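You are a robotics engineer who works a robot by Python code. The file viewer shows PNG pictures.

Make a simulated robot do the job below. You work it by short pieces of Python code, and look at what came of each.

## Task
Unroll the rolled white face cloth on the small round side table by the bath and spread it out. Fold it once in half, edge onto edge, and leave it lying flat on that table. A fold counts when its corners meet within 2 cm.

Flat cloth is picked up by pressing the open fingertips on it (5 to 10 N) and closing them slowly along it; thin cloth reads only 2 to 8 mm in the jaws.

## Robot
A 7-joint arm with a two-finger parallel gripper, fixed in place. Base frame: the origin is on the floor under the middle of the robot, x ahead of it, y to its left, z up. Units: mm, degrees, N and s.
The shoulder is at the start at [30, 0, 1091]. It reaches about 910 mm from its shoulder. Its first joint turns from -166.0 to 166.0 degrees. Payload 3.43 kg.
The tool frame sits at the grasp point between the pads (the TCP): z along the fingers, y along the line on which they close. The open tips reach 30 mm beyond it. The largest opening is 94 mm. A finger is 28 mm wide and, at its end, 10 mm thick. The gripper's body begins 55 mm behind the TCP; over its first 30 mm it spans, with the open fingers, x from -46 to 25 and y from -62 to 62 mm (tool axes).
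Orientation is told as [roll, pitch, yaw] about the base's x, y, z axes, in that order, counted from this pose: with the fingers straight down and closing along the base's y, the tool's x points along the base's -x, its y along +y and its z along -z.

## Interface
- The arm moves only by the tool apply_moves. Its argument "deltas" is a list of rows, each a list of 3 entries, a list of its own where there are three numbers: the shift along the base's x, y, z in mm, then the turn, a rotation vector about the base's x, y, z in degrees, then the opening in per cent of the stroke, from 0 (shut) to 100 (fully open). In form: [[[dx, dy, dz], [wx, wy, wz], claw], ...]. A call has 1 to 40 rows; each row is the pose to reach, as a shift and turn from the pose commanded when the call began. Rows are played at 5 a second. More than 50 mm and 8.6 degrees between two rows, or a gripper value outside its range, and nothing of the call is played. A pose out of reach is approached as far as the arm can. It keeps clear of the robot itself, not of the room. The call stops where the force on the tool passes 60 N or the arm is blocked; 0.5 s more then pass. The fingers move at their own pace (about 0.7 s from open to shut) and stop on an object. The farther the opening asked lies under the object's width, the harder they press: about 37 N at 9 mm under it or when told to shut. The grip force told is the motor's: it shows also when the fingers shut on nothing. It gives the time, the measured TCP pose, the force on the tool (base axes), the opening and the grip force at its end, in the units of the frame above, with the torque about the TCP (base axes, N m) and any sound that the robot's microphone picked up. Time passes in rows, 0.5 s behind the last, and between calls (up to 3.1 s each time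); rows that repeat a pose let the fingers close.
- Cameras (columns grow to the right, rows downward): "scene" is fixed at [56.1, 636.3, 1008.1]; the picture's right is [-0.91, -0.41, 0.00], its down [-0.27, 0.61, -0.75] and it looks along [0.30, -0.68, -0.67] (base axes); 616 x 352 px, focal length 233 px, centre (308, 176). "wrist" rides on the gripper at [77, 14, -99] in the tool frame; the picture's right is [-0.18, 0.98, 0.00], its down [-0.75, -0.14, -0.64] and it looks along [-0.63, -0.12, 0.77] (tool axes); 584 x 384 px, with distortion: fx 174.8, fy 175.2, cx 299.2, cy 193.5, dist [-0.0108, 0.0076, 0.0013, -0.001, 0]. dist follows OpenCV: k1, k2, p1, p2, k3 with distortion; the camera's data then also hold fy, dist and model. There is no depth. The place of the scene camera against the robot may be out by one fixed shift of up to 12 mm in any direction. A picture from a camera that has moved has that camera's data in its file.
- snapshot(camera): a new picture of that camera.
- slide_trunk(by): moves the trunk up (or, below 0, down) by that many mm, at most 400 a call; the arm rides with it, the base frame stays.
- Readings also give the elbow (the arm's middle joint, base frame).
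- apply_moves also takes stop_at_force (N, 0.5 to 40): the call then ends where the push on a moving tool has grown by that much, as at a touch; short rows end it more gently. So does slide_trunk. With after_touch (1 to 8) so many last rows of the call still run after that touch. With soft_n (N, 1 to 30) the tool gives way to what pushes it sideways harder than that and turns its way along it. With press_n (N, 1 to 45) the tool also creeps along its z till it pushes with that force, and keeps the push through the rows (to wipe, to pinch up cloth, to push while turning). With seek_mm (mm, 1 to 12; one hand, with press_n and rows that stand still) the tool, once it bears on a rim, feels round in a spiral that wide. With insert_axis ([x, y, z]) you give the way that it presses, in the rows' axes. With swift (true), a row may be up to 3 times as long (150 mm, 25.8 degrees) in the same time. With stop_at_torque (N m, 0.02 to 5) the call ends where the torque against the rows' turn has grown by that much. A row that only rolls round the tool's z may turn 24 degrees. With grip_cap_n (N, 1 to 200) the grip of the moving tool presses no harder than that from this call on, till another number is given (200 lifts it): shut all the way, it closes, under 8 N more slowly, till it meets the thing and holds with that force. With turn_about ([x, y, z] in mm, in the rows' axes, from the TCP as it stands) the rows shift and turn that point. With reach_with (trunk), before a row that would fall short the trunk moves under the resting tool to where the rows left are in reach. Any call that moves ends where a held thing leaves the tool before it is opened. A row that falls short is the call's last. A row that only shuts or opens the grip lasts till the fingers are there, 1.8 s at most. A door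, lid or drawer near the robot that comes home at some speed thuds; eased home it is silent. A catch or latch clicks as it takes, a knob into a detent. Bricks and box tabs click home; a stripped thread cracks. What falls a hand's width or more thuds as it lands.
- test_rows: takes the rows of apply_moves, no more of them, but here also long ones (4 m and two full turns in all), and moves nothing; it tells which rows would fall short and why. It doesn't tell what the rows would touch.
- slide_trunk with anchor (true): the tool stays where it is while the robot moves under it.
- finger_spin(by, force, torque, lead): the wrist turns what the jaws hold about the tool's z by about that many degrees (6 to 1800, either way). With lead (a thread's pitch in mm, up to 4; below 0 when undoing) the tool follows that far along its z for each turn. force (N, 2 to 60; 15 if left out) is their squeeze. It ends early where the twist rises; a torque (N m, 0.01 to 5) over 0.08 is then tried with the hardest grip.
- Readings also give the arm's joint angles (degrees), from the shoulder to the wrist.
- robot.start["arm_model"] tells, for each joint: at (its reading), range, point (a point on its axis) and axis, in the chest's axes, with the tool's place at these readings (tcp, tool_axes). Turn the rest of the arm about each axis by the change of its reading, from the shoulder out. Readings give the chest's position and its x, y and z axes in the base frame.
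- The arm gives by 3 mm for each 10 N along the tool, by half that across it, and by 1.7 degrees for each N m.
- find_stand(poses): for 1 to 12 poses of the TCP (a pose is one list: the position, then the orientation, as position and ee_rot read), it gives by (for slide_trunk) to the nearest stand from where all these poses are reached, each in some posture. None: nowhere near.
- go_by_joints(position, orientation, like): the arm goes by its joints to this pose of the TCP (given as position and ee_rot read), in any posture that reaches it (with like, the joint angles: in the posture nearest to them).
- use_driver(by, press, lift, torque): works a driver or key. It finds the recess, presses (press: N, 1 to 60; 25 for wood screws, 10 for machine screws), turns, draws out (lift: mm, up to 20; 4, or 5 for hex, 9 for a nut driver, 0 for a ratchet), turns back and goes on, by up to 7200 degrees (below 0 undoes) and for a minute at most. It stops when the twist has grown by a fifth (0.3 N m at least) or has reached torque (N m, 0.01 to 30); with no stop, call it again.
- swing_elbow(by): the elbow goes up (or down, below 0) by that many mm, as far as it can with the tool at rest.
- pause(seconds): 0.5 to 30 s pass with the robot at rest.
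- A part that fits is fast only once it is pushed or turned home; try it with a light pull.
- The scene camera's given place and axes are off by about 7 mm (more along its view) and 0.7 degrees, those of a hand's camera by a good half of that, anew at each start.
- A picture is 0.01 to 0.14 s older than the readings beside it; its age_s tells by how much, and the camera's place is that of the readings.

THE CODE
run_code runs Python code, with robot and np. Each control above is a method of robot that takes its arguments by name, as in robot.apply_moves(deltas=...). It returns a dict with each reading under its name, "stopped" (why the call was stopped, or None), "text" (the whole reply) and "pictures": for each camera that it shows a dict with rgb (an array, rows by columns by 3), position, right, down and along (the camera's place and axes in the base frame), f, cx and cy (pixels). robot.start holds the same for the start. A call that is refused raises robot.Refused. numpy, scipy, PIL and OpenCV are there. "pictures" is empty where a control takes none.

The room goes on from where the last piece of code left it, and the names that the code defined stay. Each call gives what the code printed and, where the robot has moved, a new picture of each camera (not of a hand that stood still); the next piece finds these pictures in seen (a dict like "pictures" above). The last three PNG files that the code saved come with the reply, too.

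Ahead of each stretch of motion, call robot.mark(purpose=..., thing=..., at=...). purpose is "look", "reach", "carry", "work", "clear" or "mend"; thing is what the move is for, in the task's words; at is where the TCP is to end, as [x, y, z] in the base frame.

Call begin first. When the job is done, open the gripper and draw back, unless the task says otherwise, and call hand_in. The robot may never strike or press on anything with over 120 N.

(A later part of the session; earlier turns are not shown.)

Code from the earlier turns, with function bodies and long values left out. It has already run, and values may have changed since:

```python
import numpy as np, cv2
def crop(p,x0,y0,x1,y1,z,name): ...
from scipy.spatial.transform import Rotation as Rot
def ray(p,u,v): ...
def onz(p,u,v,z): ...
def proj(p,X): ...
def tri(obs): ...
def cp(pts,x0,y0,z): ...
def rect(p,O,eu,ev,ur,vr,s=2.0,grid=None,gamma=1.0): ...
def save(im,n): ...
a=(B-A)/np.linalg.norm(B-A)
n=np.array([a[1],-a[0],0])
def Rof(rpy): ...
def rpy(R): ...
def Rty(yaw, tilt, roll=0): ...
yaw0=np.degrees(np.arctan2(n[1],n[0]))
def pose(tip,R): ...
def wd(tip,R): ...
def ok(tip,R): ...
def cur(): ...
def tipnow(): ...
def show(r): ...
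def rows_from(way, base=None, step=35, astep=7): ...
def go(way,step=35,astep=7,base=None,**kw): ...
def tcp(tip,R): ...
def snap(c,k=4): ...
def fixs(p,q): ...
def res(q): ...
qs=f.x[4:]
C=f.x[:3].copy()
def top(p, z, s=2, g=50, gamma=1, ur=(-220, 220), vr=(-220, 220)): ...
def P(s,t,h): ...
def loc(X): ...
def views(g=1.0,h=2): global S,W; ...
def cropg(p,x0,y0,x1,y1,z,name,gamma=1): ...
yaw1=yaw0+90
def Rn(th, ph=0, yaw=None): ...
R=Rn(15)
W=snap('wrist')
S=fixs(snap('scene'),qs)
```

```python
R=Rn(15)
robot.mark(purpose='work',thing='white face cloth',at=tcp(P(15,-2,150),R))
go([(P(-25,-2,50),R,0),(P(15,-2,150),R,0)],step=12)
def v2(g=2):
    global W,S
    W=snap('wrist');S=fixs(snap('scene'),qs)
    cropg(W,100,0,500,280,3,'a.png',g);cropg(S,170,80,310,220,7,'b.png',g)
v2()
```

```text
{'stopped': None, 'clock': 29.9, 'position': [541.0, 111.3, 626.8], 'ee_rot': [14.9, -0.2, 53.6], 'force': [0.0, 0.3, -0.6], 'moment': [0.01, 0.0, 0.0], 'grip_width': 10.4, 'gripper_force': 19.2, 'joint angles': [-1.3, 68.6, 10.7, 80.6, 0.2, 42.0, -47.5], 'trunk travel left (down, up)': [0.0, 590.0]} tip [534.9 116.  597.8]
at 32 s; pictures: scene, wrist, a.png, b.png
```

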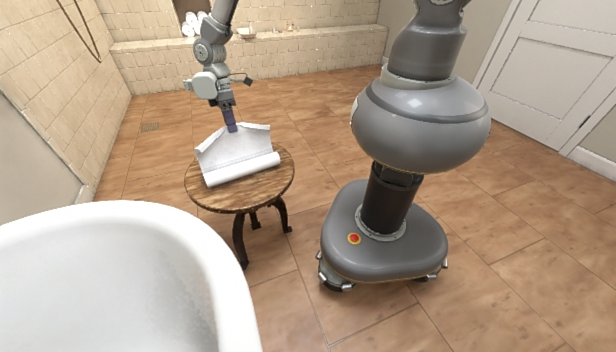

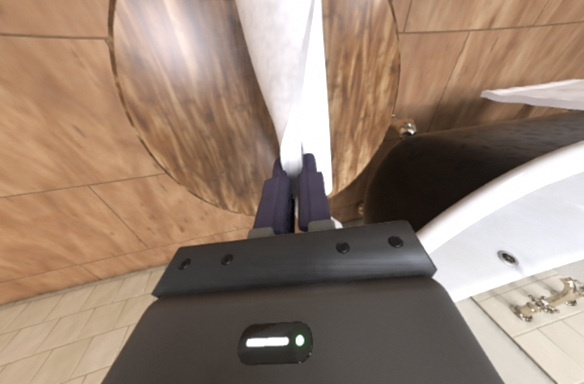

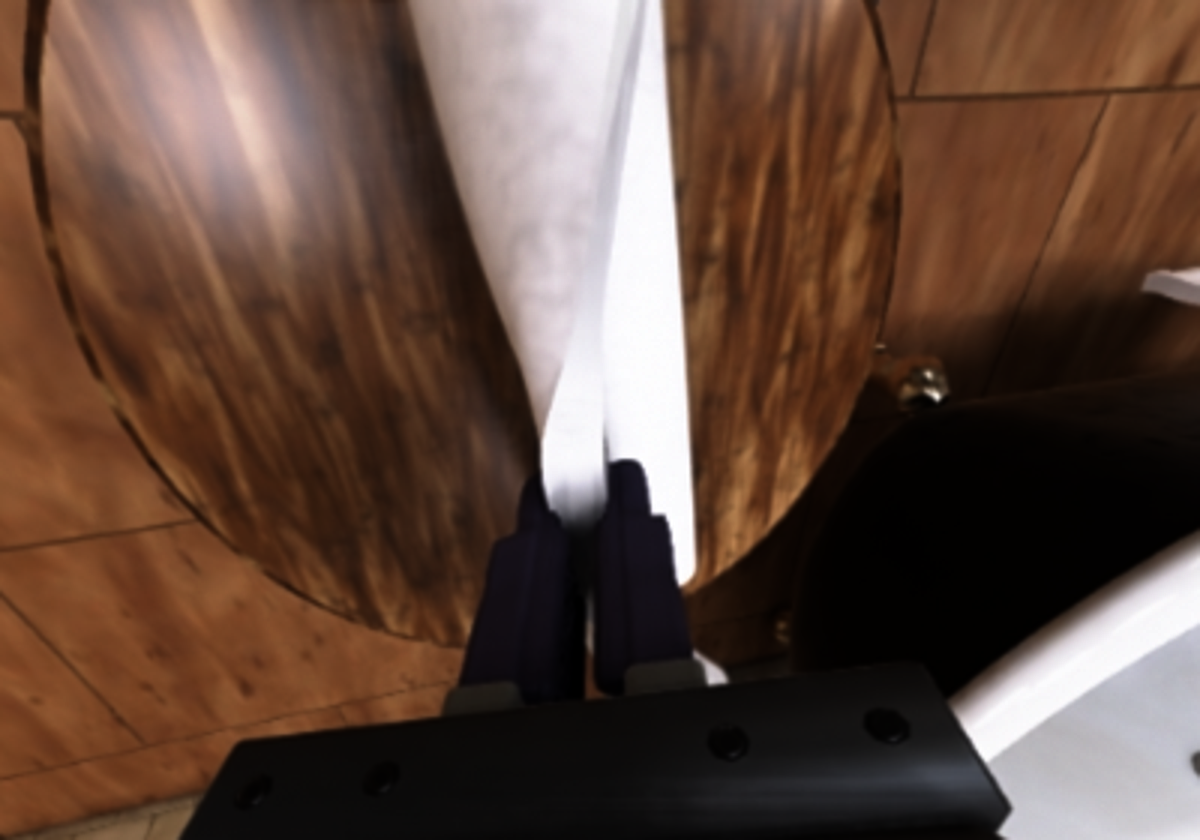

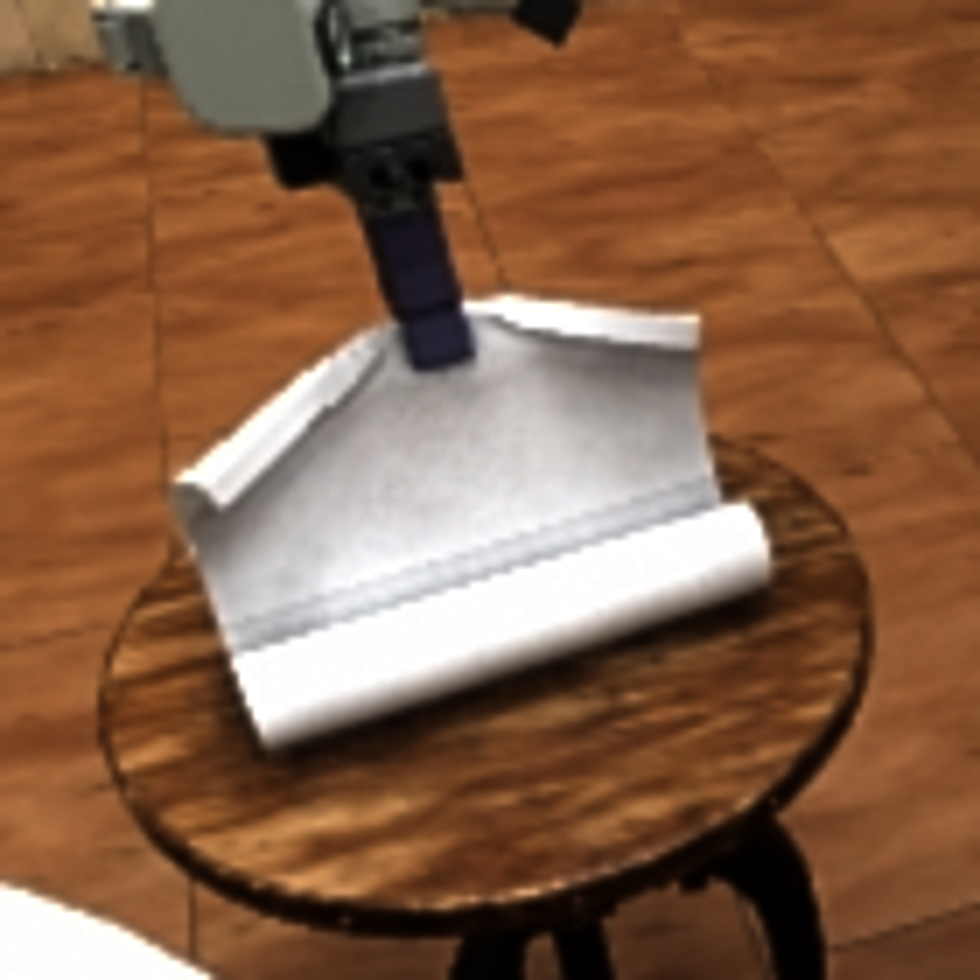

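```python
R=Rn(10)
robot.mark(purpose='work',thing='white face cloth',at=tcp(P(-10,-2,245),R))
go([(P(-10,-2,245),R,0)],step=13)
def v2(g=2,box=(170,60,320,220)):
    global W,S
    W=snap('wrist');S=fixs(snap('scene'),qs)
    cropg(W,100,0,500,280,3,'a.png',g);cropg(S,*box,7,'b.png',g)
v2()
```

```text
{'stopped': None, 'clock': 33.8, 'position': [520.3, 129.7, 723.4], 'ee_rot': [10.3, -0.2, 53.3], 'force': [0.0, 0.6, -0.5], 'moment': [0.07, 0.09, 0.01], 'grip_width': 10.3, 'gripper_force': 18.7, 'joint angles': [-4.8, 52.9, 9.8, 93.7, -0.1, 40.5, -41.9], 'trunk travel left (down, up)': [0.0, 590.0]} tip [516.1 133.  693.9]
at 37 s; pictures: scene, wrist, a.png, b.png
```

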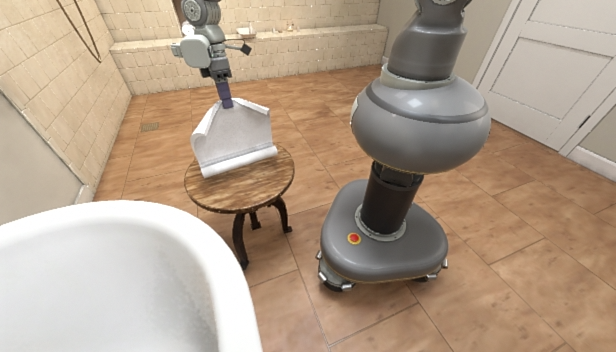

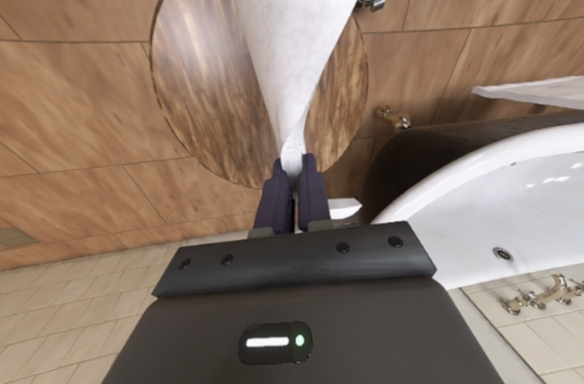

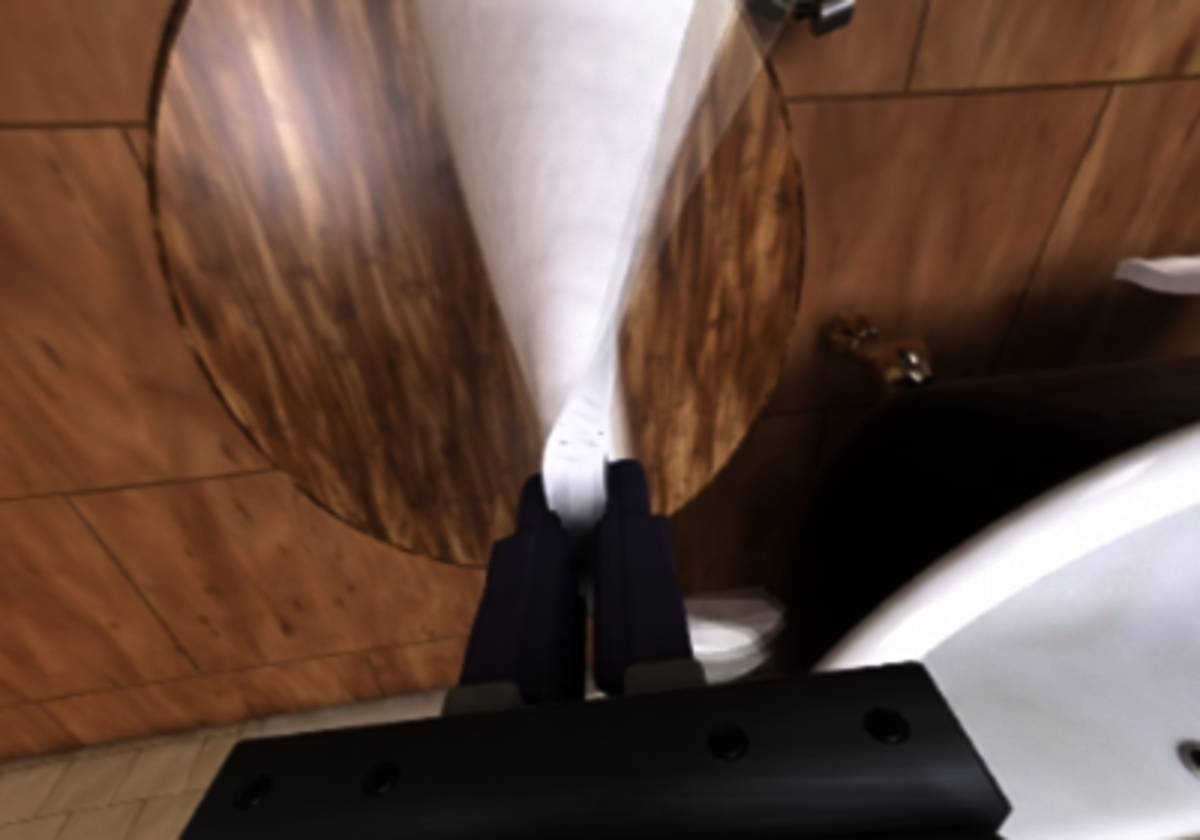

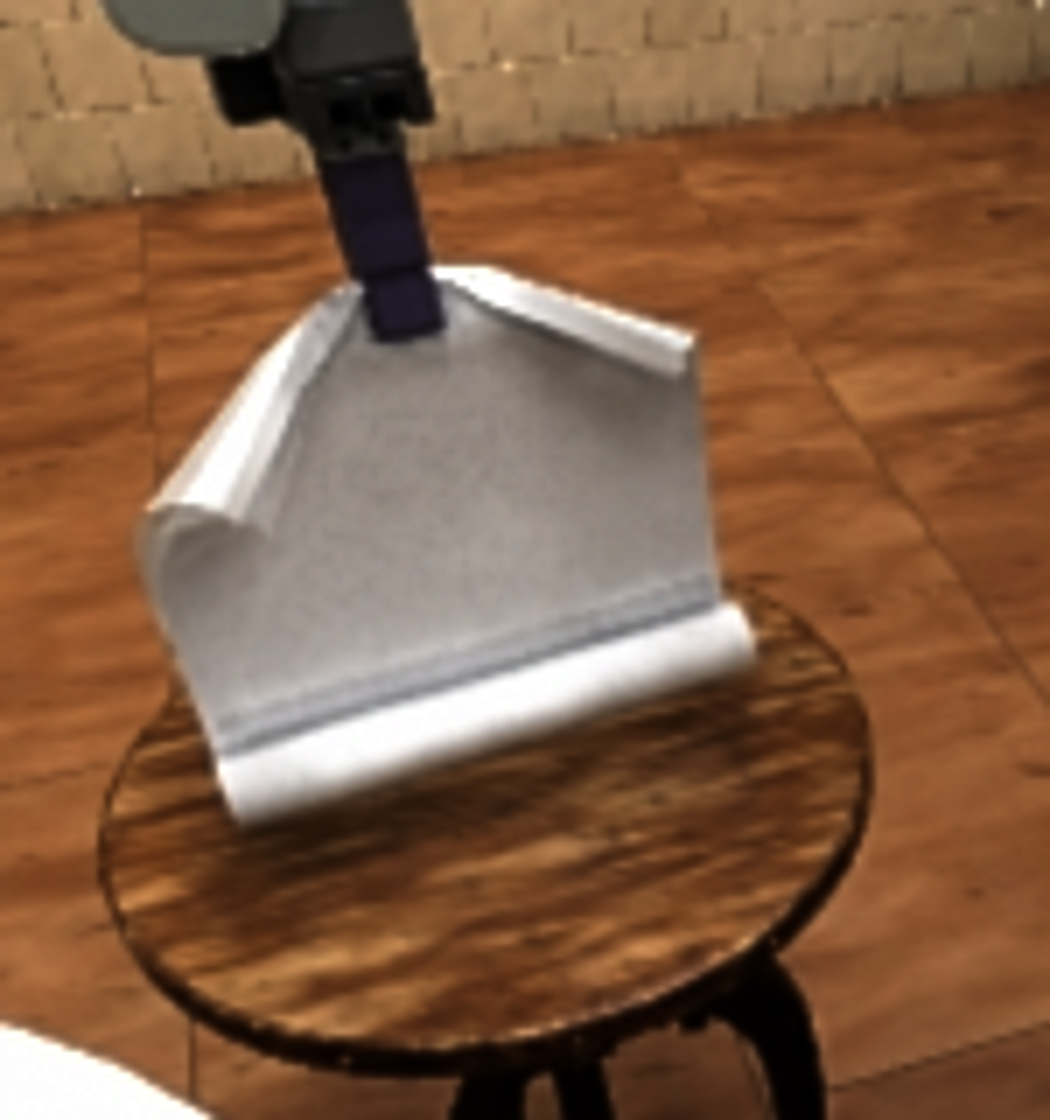

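```python
ims=[]
for i in range(3):
    s_=fixs(snap('scene',2),qs)
    ims.append(rect(s_,P(-10,0,0),-a,[0,0,1],(-200,200),(-60,290),2,50,2))
    if i<2: r=robot.pause(seconds=3)
print(r['text'])
save(ims[0],'a.png');save(ims[2],'b.png')
cropg(s_,190,130,290,190,12,'c.png',2)
```

```text
clock: 44.0
position: [520.4, 130.0, 723.8]
ee_rot: [10.0, 0.1, 53.2]
force: [0.1, -0.4, -0.9]
mean force: [0.04, -0.11, -0.51]
moment: [0.05, 0.11, -0.03]
grip_width: 10.3
gripper_force: 18.5
joint angles: [-5.1, 52.8, 9.5, 93.6, -0.3, 40.7, -41.6]
elbow: [341.8, 36.8, 1181.8]
trunk travel left (down, up): [0.0, 590.0]
chest position: [1.8, -0.7, 990.5]
chest axes: [[1.0, 0.0, -0.0003], [0.0, 1.0, 0.0], [0.0003, 0.0, 1.0]]
at 44 s; pictures: scene, wrist, a.png, b.png, c.png
```

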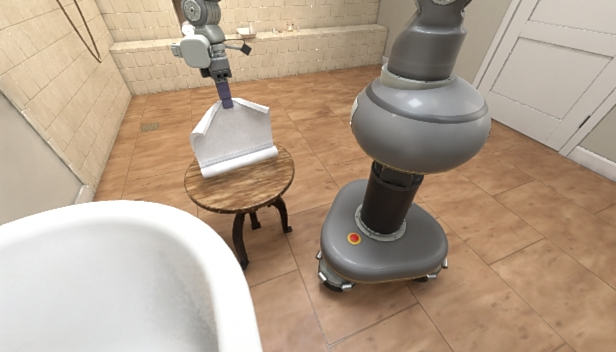

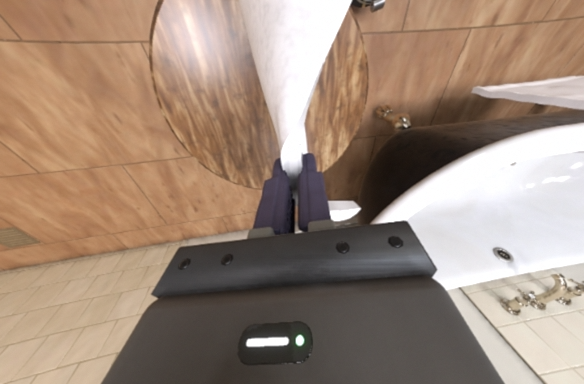

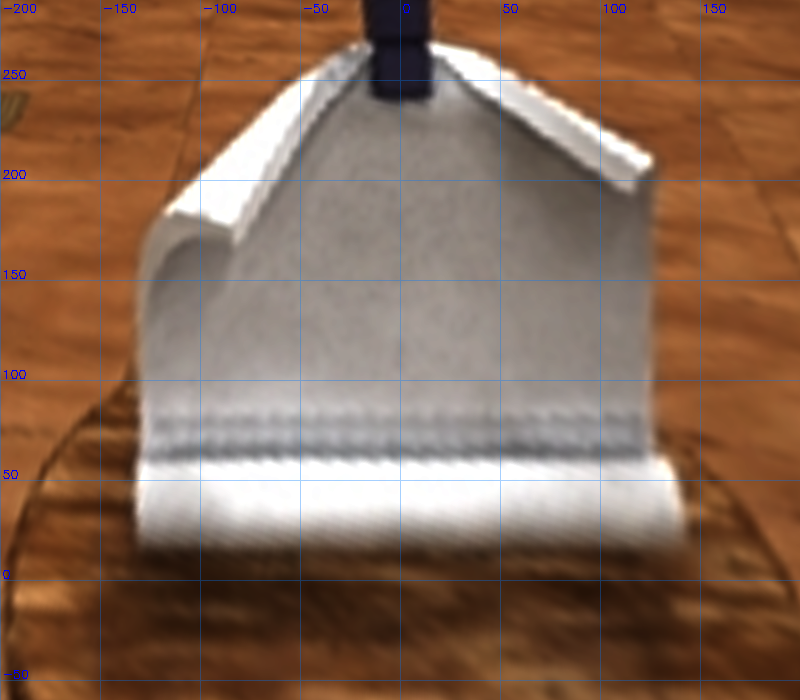

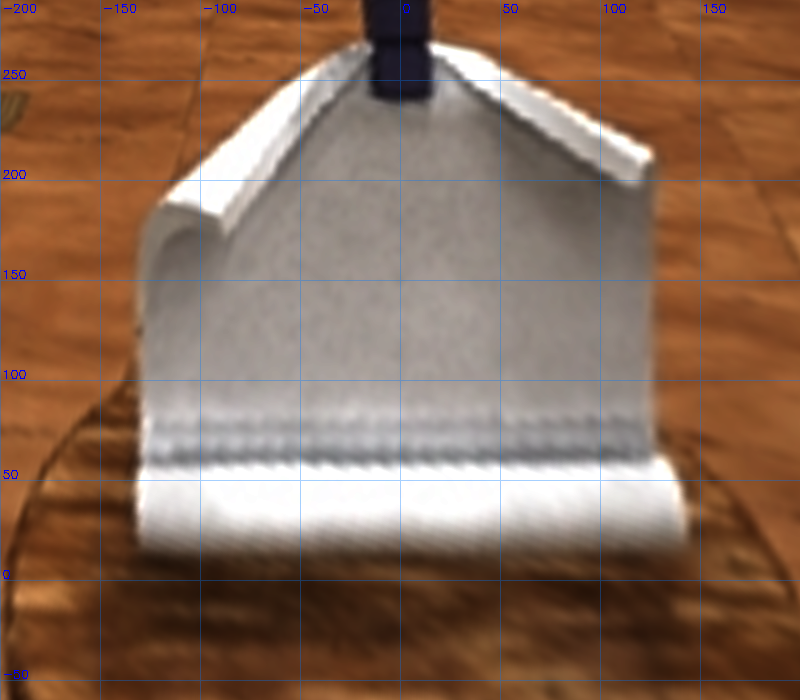

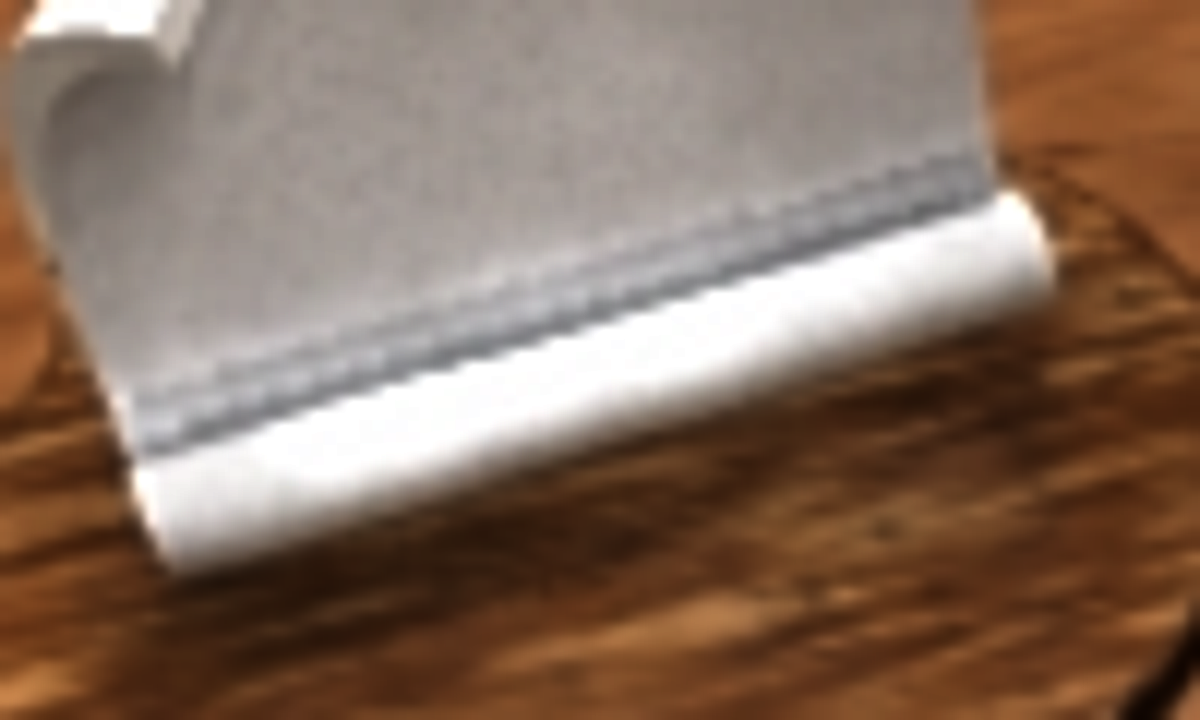

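```python
n_old,a_old,yaw_old=n.copy(),a.copy(),yaw0
def setframe(y):
    global n,a,yaw0,yaw1
    yaw0=y;yaw1=y+90;n=np.array([np.cos(np.radians(y)),np.sin(np.radians(y)),0]);a=np.array([-n[1],n[0],0])
for y in (-100,-110,-118,-127):
    setframe(y);print(y)
    for name,tip,R in [('hang60',P(-100,0,235),Rn(45)),('mid',P(20,0,140),Rn(65)),('end55',P(120,0,15),Rn(55)),('far0',P(-125,0,5),Rn(0)),('far-15',P(-125,0,5),Rn(-15)),('stroke',P(-150,0,10),Rty(yaw0,20)),('cornerfar',P(-130,120,10),Rn(-25,25)),('corner near',P(130,120,10),Rn(20,0))]:
        print('  ',name,round(wd(tip,R)),ok(tip,R),end=';')
    print()
setframe(yaw_old)
```

```text
-100
   hang60 507 by: 0.0;   mid 555 by: 0.0;   end55 616 by: 0.0;   far0 648 by: 0.0;   far-15 685 by: None;   stroke 626 by: 0.0;   cornerfar 732 by: None;   corner near 662 by: 0.0;
-110
   hang60 496 by: 0.0;   mid 521 by: 0.0;   end55 576 by: 0.0;   far0 663 by: 0.0;   far-15 706 by: None;   stroke 634 by: 0.0;   cornerfar 754 by: None;   corner near 629 by: 0.0;
-118
   hang60 489 by: 0.0;   mid 496 by: 0.0;   end55 545 by: 0.0;   far0 673 by: None;   far-15 720 by: None;   stroke 640 by: 0.0;   cornerfar 769 by: None;   corner near 601 by: 0.0;
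-127
   hang60 481 by: 0.0;   mid 469 by: 0.0;   end55 512 by: 0.0;   far0 683 by: None;   far-15 734 by: None;   stroke 646 by: 0.0;   cornerfar 783 by: None;   corner near 569 by: 0.0;
at 44 s; pictures: scene, wrist
```

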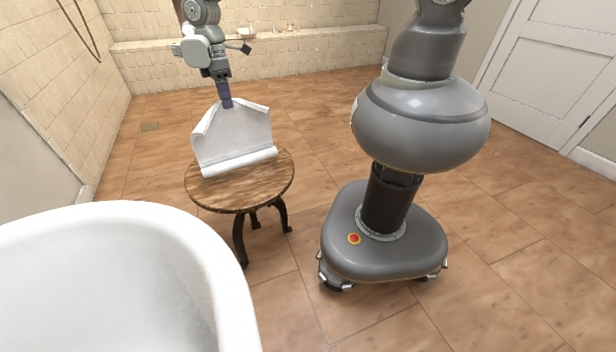

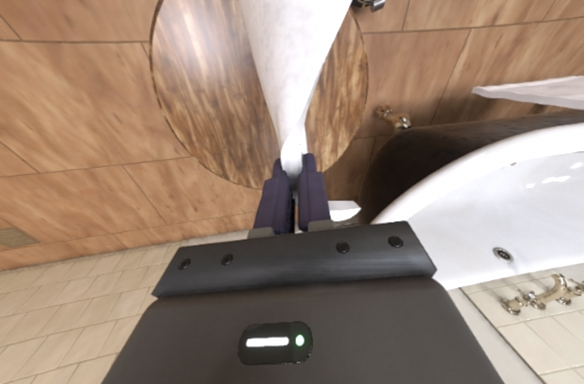

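```python
setframe(-100)
print(loc(onz(S,205,218,600)),loc(onz(S,170,203,600)))
way=[(P(-85,0,243),Rn(40),0),(P(-68,0,210),Rn(52),0),(P(-10,0,172),Rn(65),0),(P(50,0,110),Rn(68),0)]
rows=rows_from(way,step=14,astep=5);print(len(rows))
t=robot.test_rows(deltas=rows);print(t['text'])
way2=way+[(P(117,0,16),Rn(55),0)]
print(robot.test_rows(deltas=rows_from(way2,step=25,astep=7))['text'])
```

```text
[-275.3 -207.4  151. ] [-292.6 -107.2  151. ]
29
every row is in reach
every row is in reach
at 44 s; pictures: scene, wrist
```

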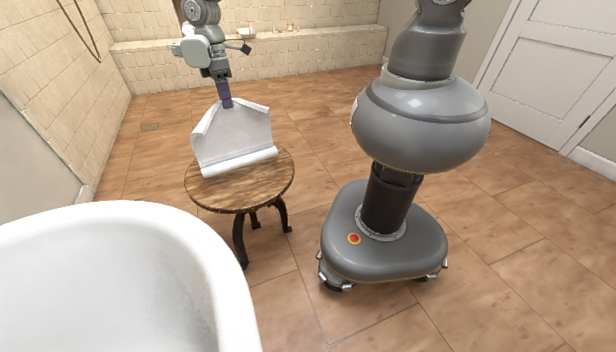

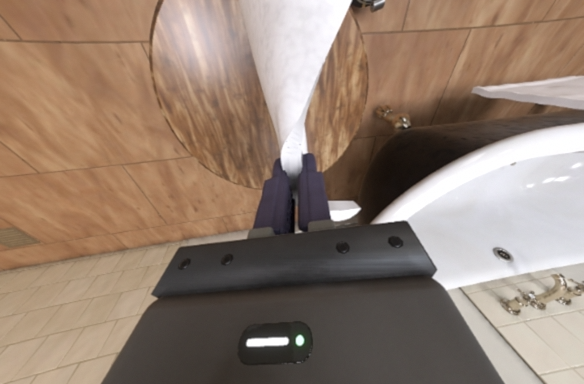

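```python
def ease(tip,R,g,k):
    t0=tipnow();Ra=cur()[1];rv=Rot.from_matrix(R@Ra.T).as_rotvec();out=[]
    for i in range(1,k+1):
        f=(1-np.cos(np.pi*i/k))/2
        out.append((t0+(np.array(tip)-t0)*f,Rot.from_rotvec(rv*f).as_matrix()@Ra,g))
    return out
robot.mark(purpose='carry',thing='white face cloth',at=tcp(P(-85,0,238),Rn(40)))
go(ease(P(-85,0,238),Rn(40),0,20),step=45,astep=8.4)
def v2(g=2,box=(150,60,320,220)):
    global W,S
    S=fixs(snap('scene',1),qs);W=snap('wrist',1)
    cropg(W,100,0,500,280,3,'a.png',g);cropg(S,*box,6,'b.png',g)
v2()
```

```text
{'stopped': None, 'clock': 48.3, 'position': [537.7, 190.9, 709.5], 'ee_rot': [39.8, 0.3, -10.0], 'force': [-0.6, -0.2, -1.0], 'moment': [-0.08, -0.08, 0.09], 'grip_width': 10.3, 'gripper_force': 18.7, 'joint angles': [16.7, 62.1, 32.0, 101.1, 38.1, 18.7, -27.8], 'trunk travel left (down, up)': [0.0, 590.0]} tip [540.9 209.8 686.5]
at 49 s; pictures: scene, wrist, a.png, b.png
```

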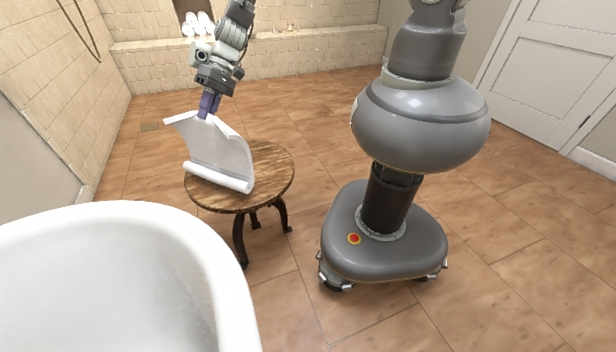

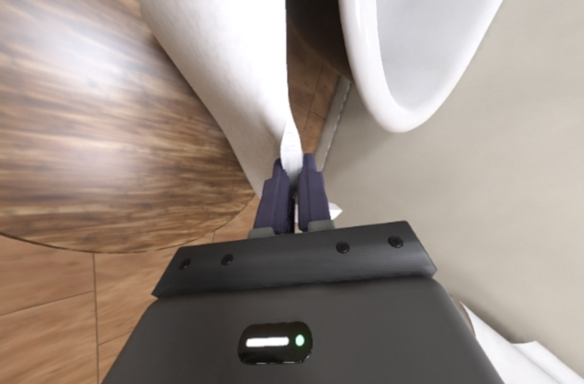

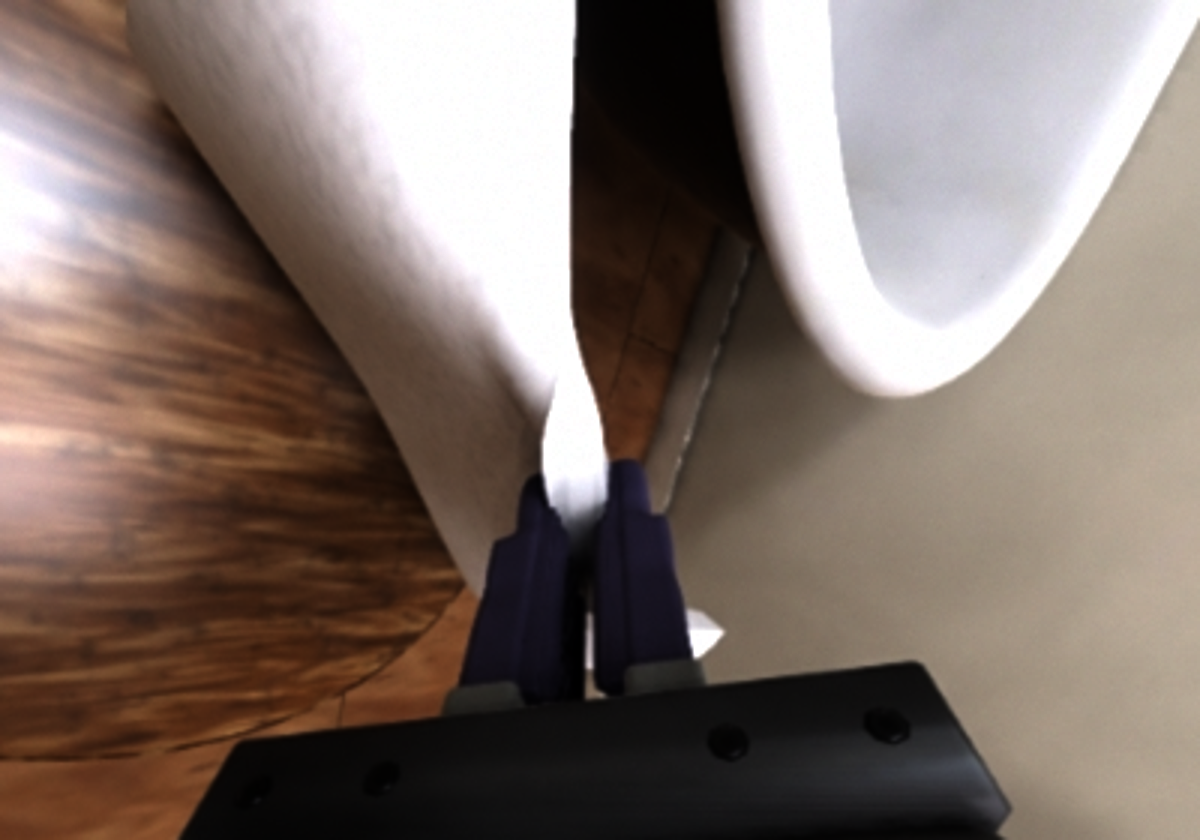

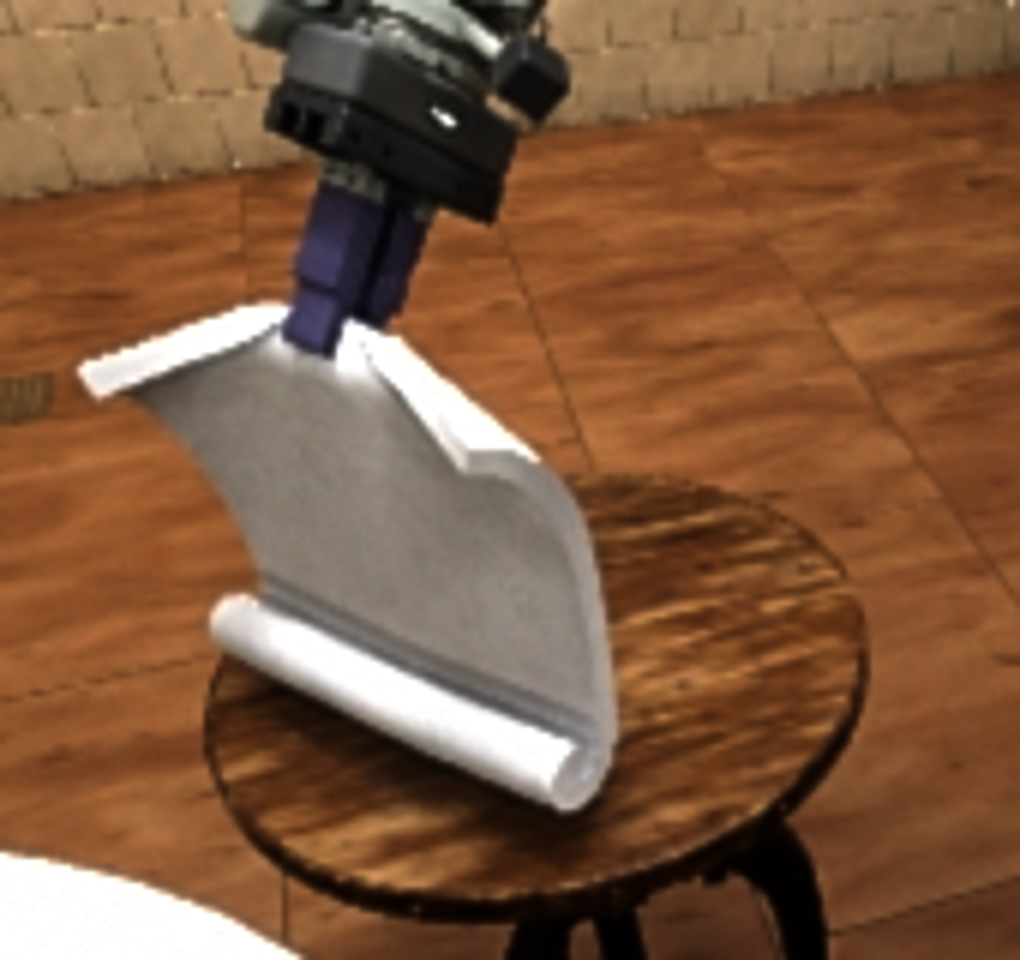

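```python
for uv in cp([(215,625),(575,800)],150,60,6): print(loc(onz(S,*uv,C[2]+35)))
cropg(snap('scene'),225,160,265,200,20,'c.png',2)
robot.mark(purpose='work',thing='white face cloth',at=tcp(P(55,0,105),Rn(68)))
go([(P(-74,0,208),Rn(48),0),(P(-10,0,170),Rn(63),0),(P(55,0,105),Rn(68),0)],step=13,astep=5)
v2()
```

```text
[-121.6  139.5   35. ]
[-103.9 -132.1   35. ]
{'stopped': None, 'clock': 54.3, 'position': [507.8, 45.6, 564.2], 'ee_rot': [67.9, -0.1, -9.9], 'force': [-0.1, 0.5, 0.8], 'moment': [-0.17, 0.06, -0.01], 'grip_width': 10.3, 'gripper_force': 19.0, 'joint angles': [45.4, 97.4, 36.5, 80.9, 29.6, 44.2, -56.5], 'trunk travel left (down, up)': [0.0, 590.0]} tip [512.6  73.  552.9]
at 55 s; pictures: scene, wrist, c.png, a.png, b.png
```

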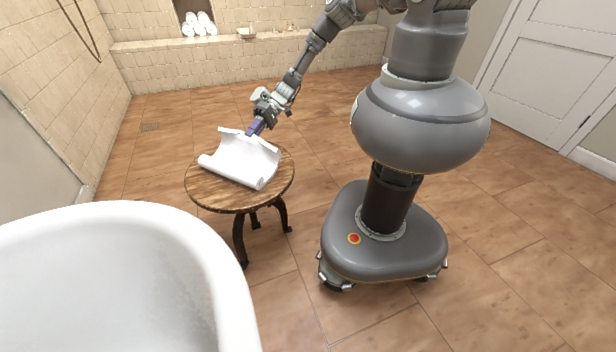

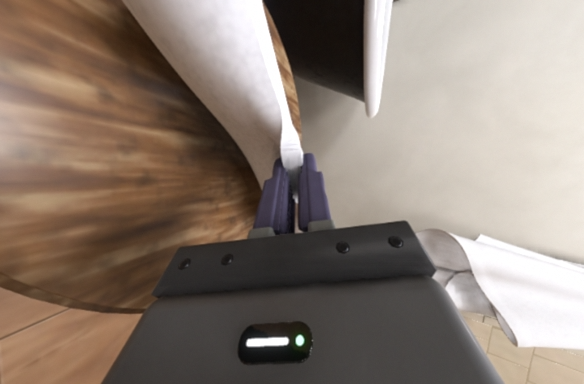

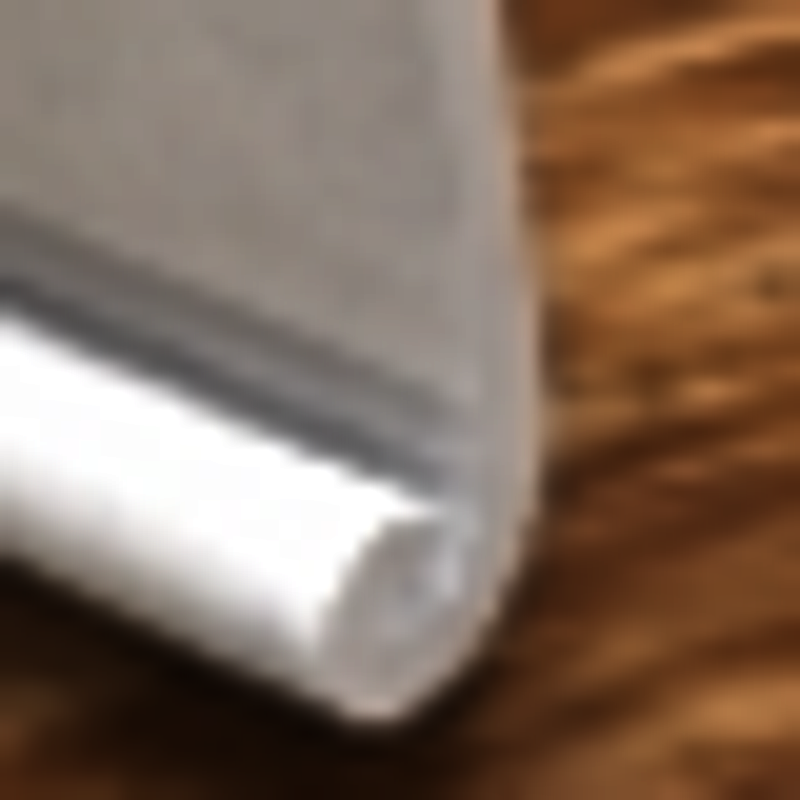

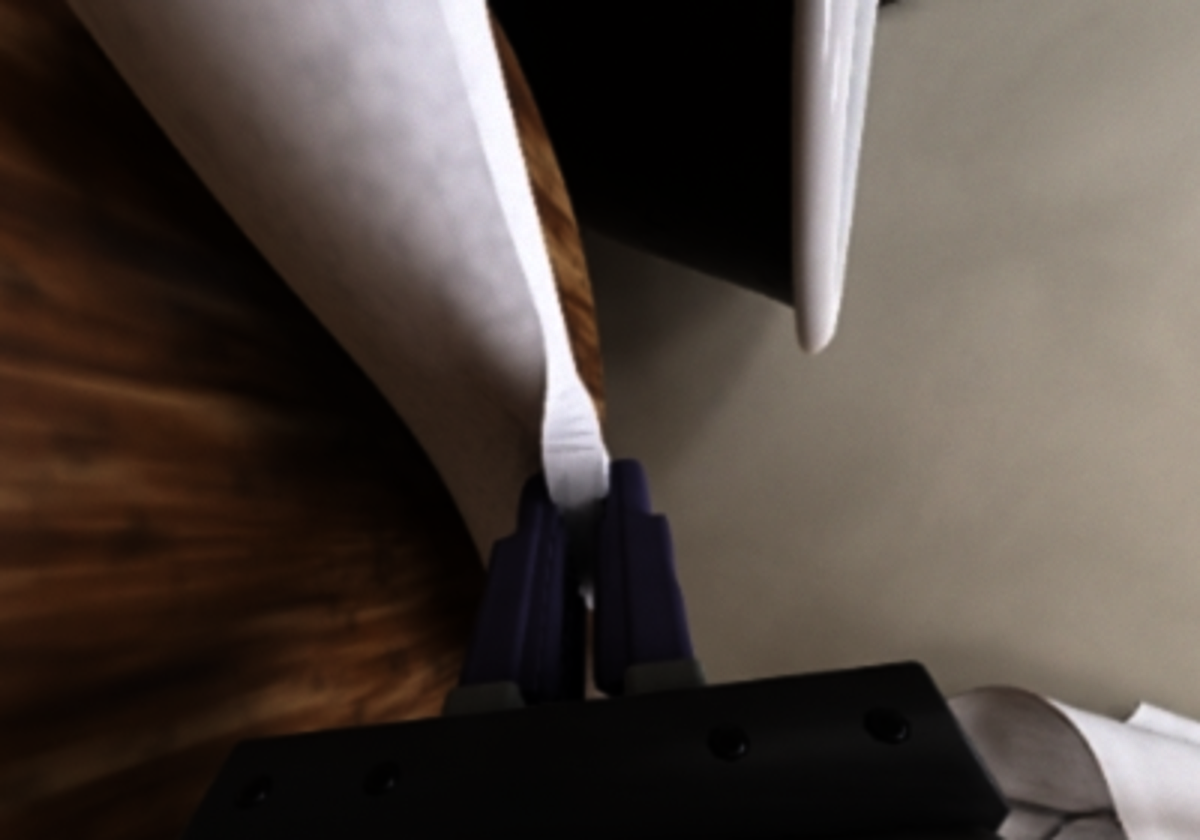

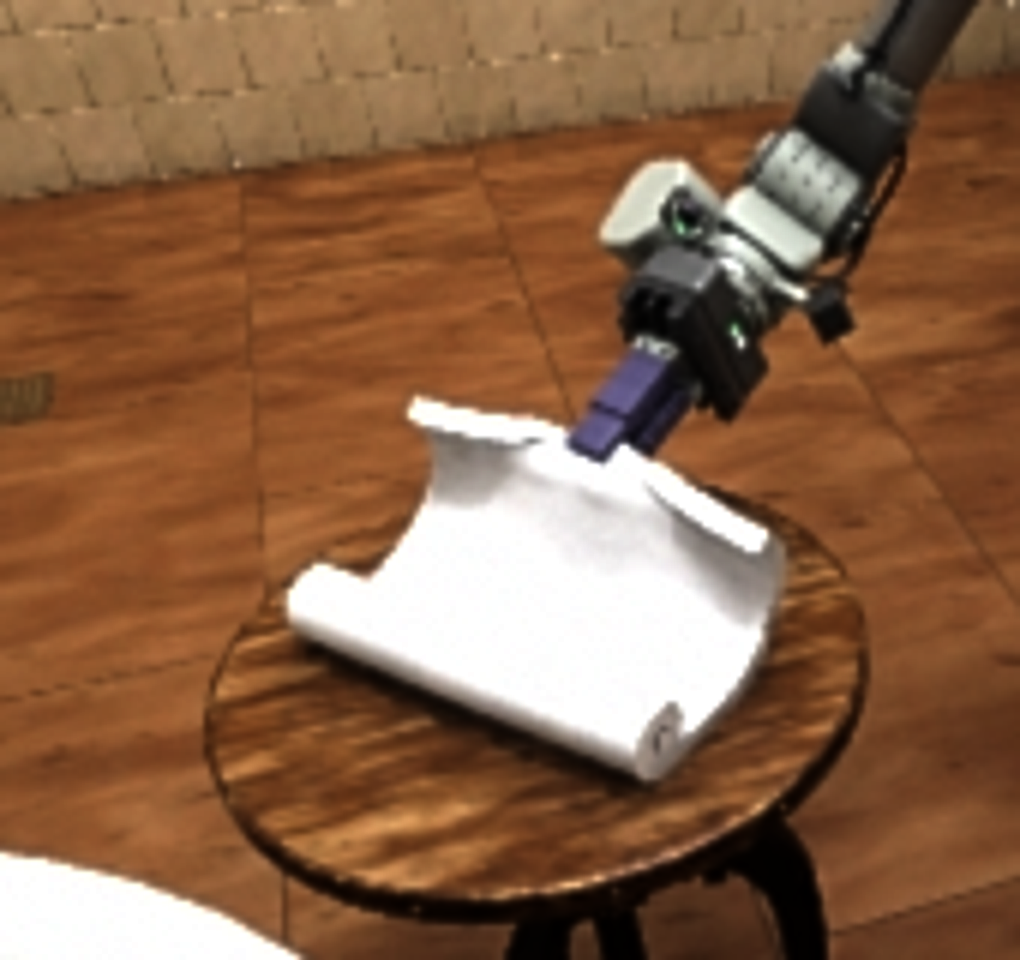

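```python
S=fixs(snap('scene'),qs)
save(top(S,C[2]+18,gamma=2),'a.png')
save(rect(S,P(0,-130,0),n,[0,0,1],(-150,150),(-30,150),4,25,2),'b.png')
```

```text
at 55 s; pictures: a.png, b.png
```

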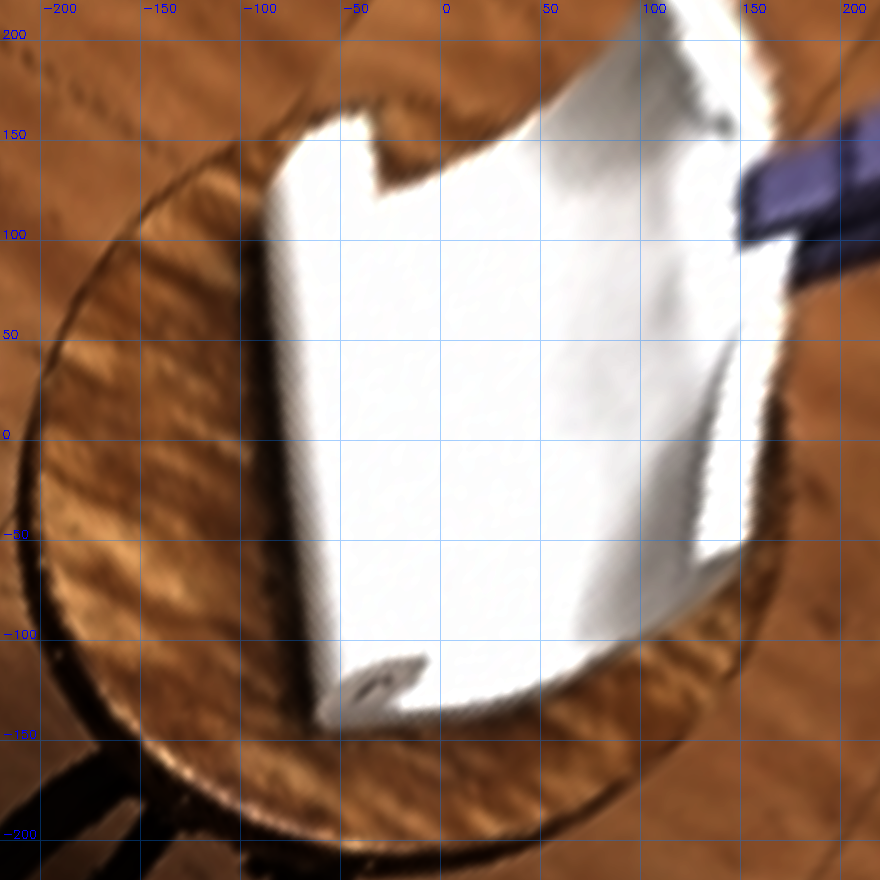

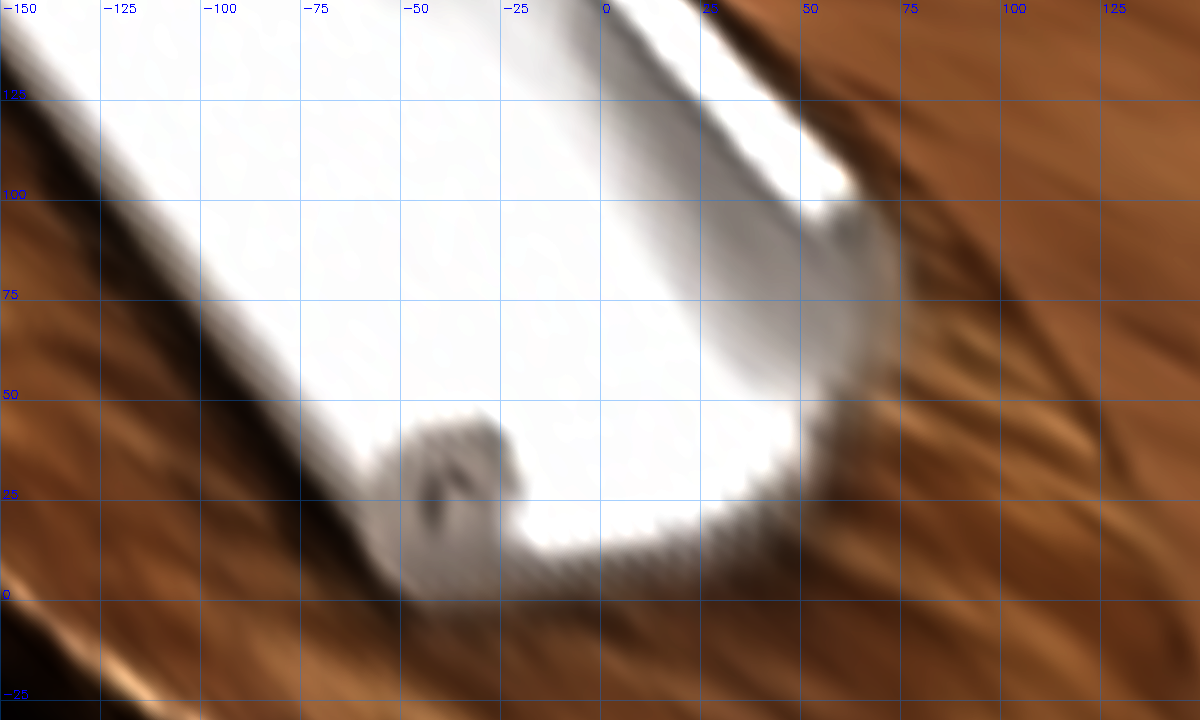

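```python
robot.mark(purpose='work',thing='white face cloth',at=tcp(P(114,0,19),Rn(58)))
go([(P(92,0,52),Rn(64),0),(P(114,0,19),Rn(58),0)],step=11,astep=5)
def v3(g=2,aa=-130,h=14):
    global W,S
    S=fixs(snap('scene'),qs);W=snap('wrist')
    save(top(S,C[2]+h,gamma=g),'a.png');cropg(S,170,100,320,230,7,'b.png',g)
    save(rect(S,P(0,aa,0),n,[0,0,1],(-180,180),(-30,120),3.5,25,g),'c.png')
v3()
```

```text
{'stopped': None, 'clock': 57.3, 'position': [499.2, -9.4, 485.4], 'ee_rot': [58.2, 0.4, -10.1], 'force': [-0.2, 0.7, 0.5], 'moment': [0.15, -0.04, -0.03], 'grip_width': 10.3, 'gripper_force': 18.7, 'joint angles': [43.1, 102.1, 29.7, 69.5, 26.4, 44.9, -55.3], 'trunk travel left (down, up)': [0.0, 590.0]} tip [503.6  15.7 469.6]
at 57 s; pictures: scene, wrist, a.png, b.png, c.png
```

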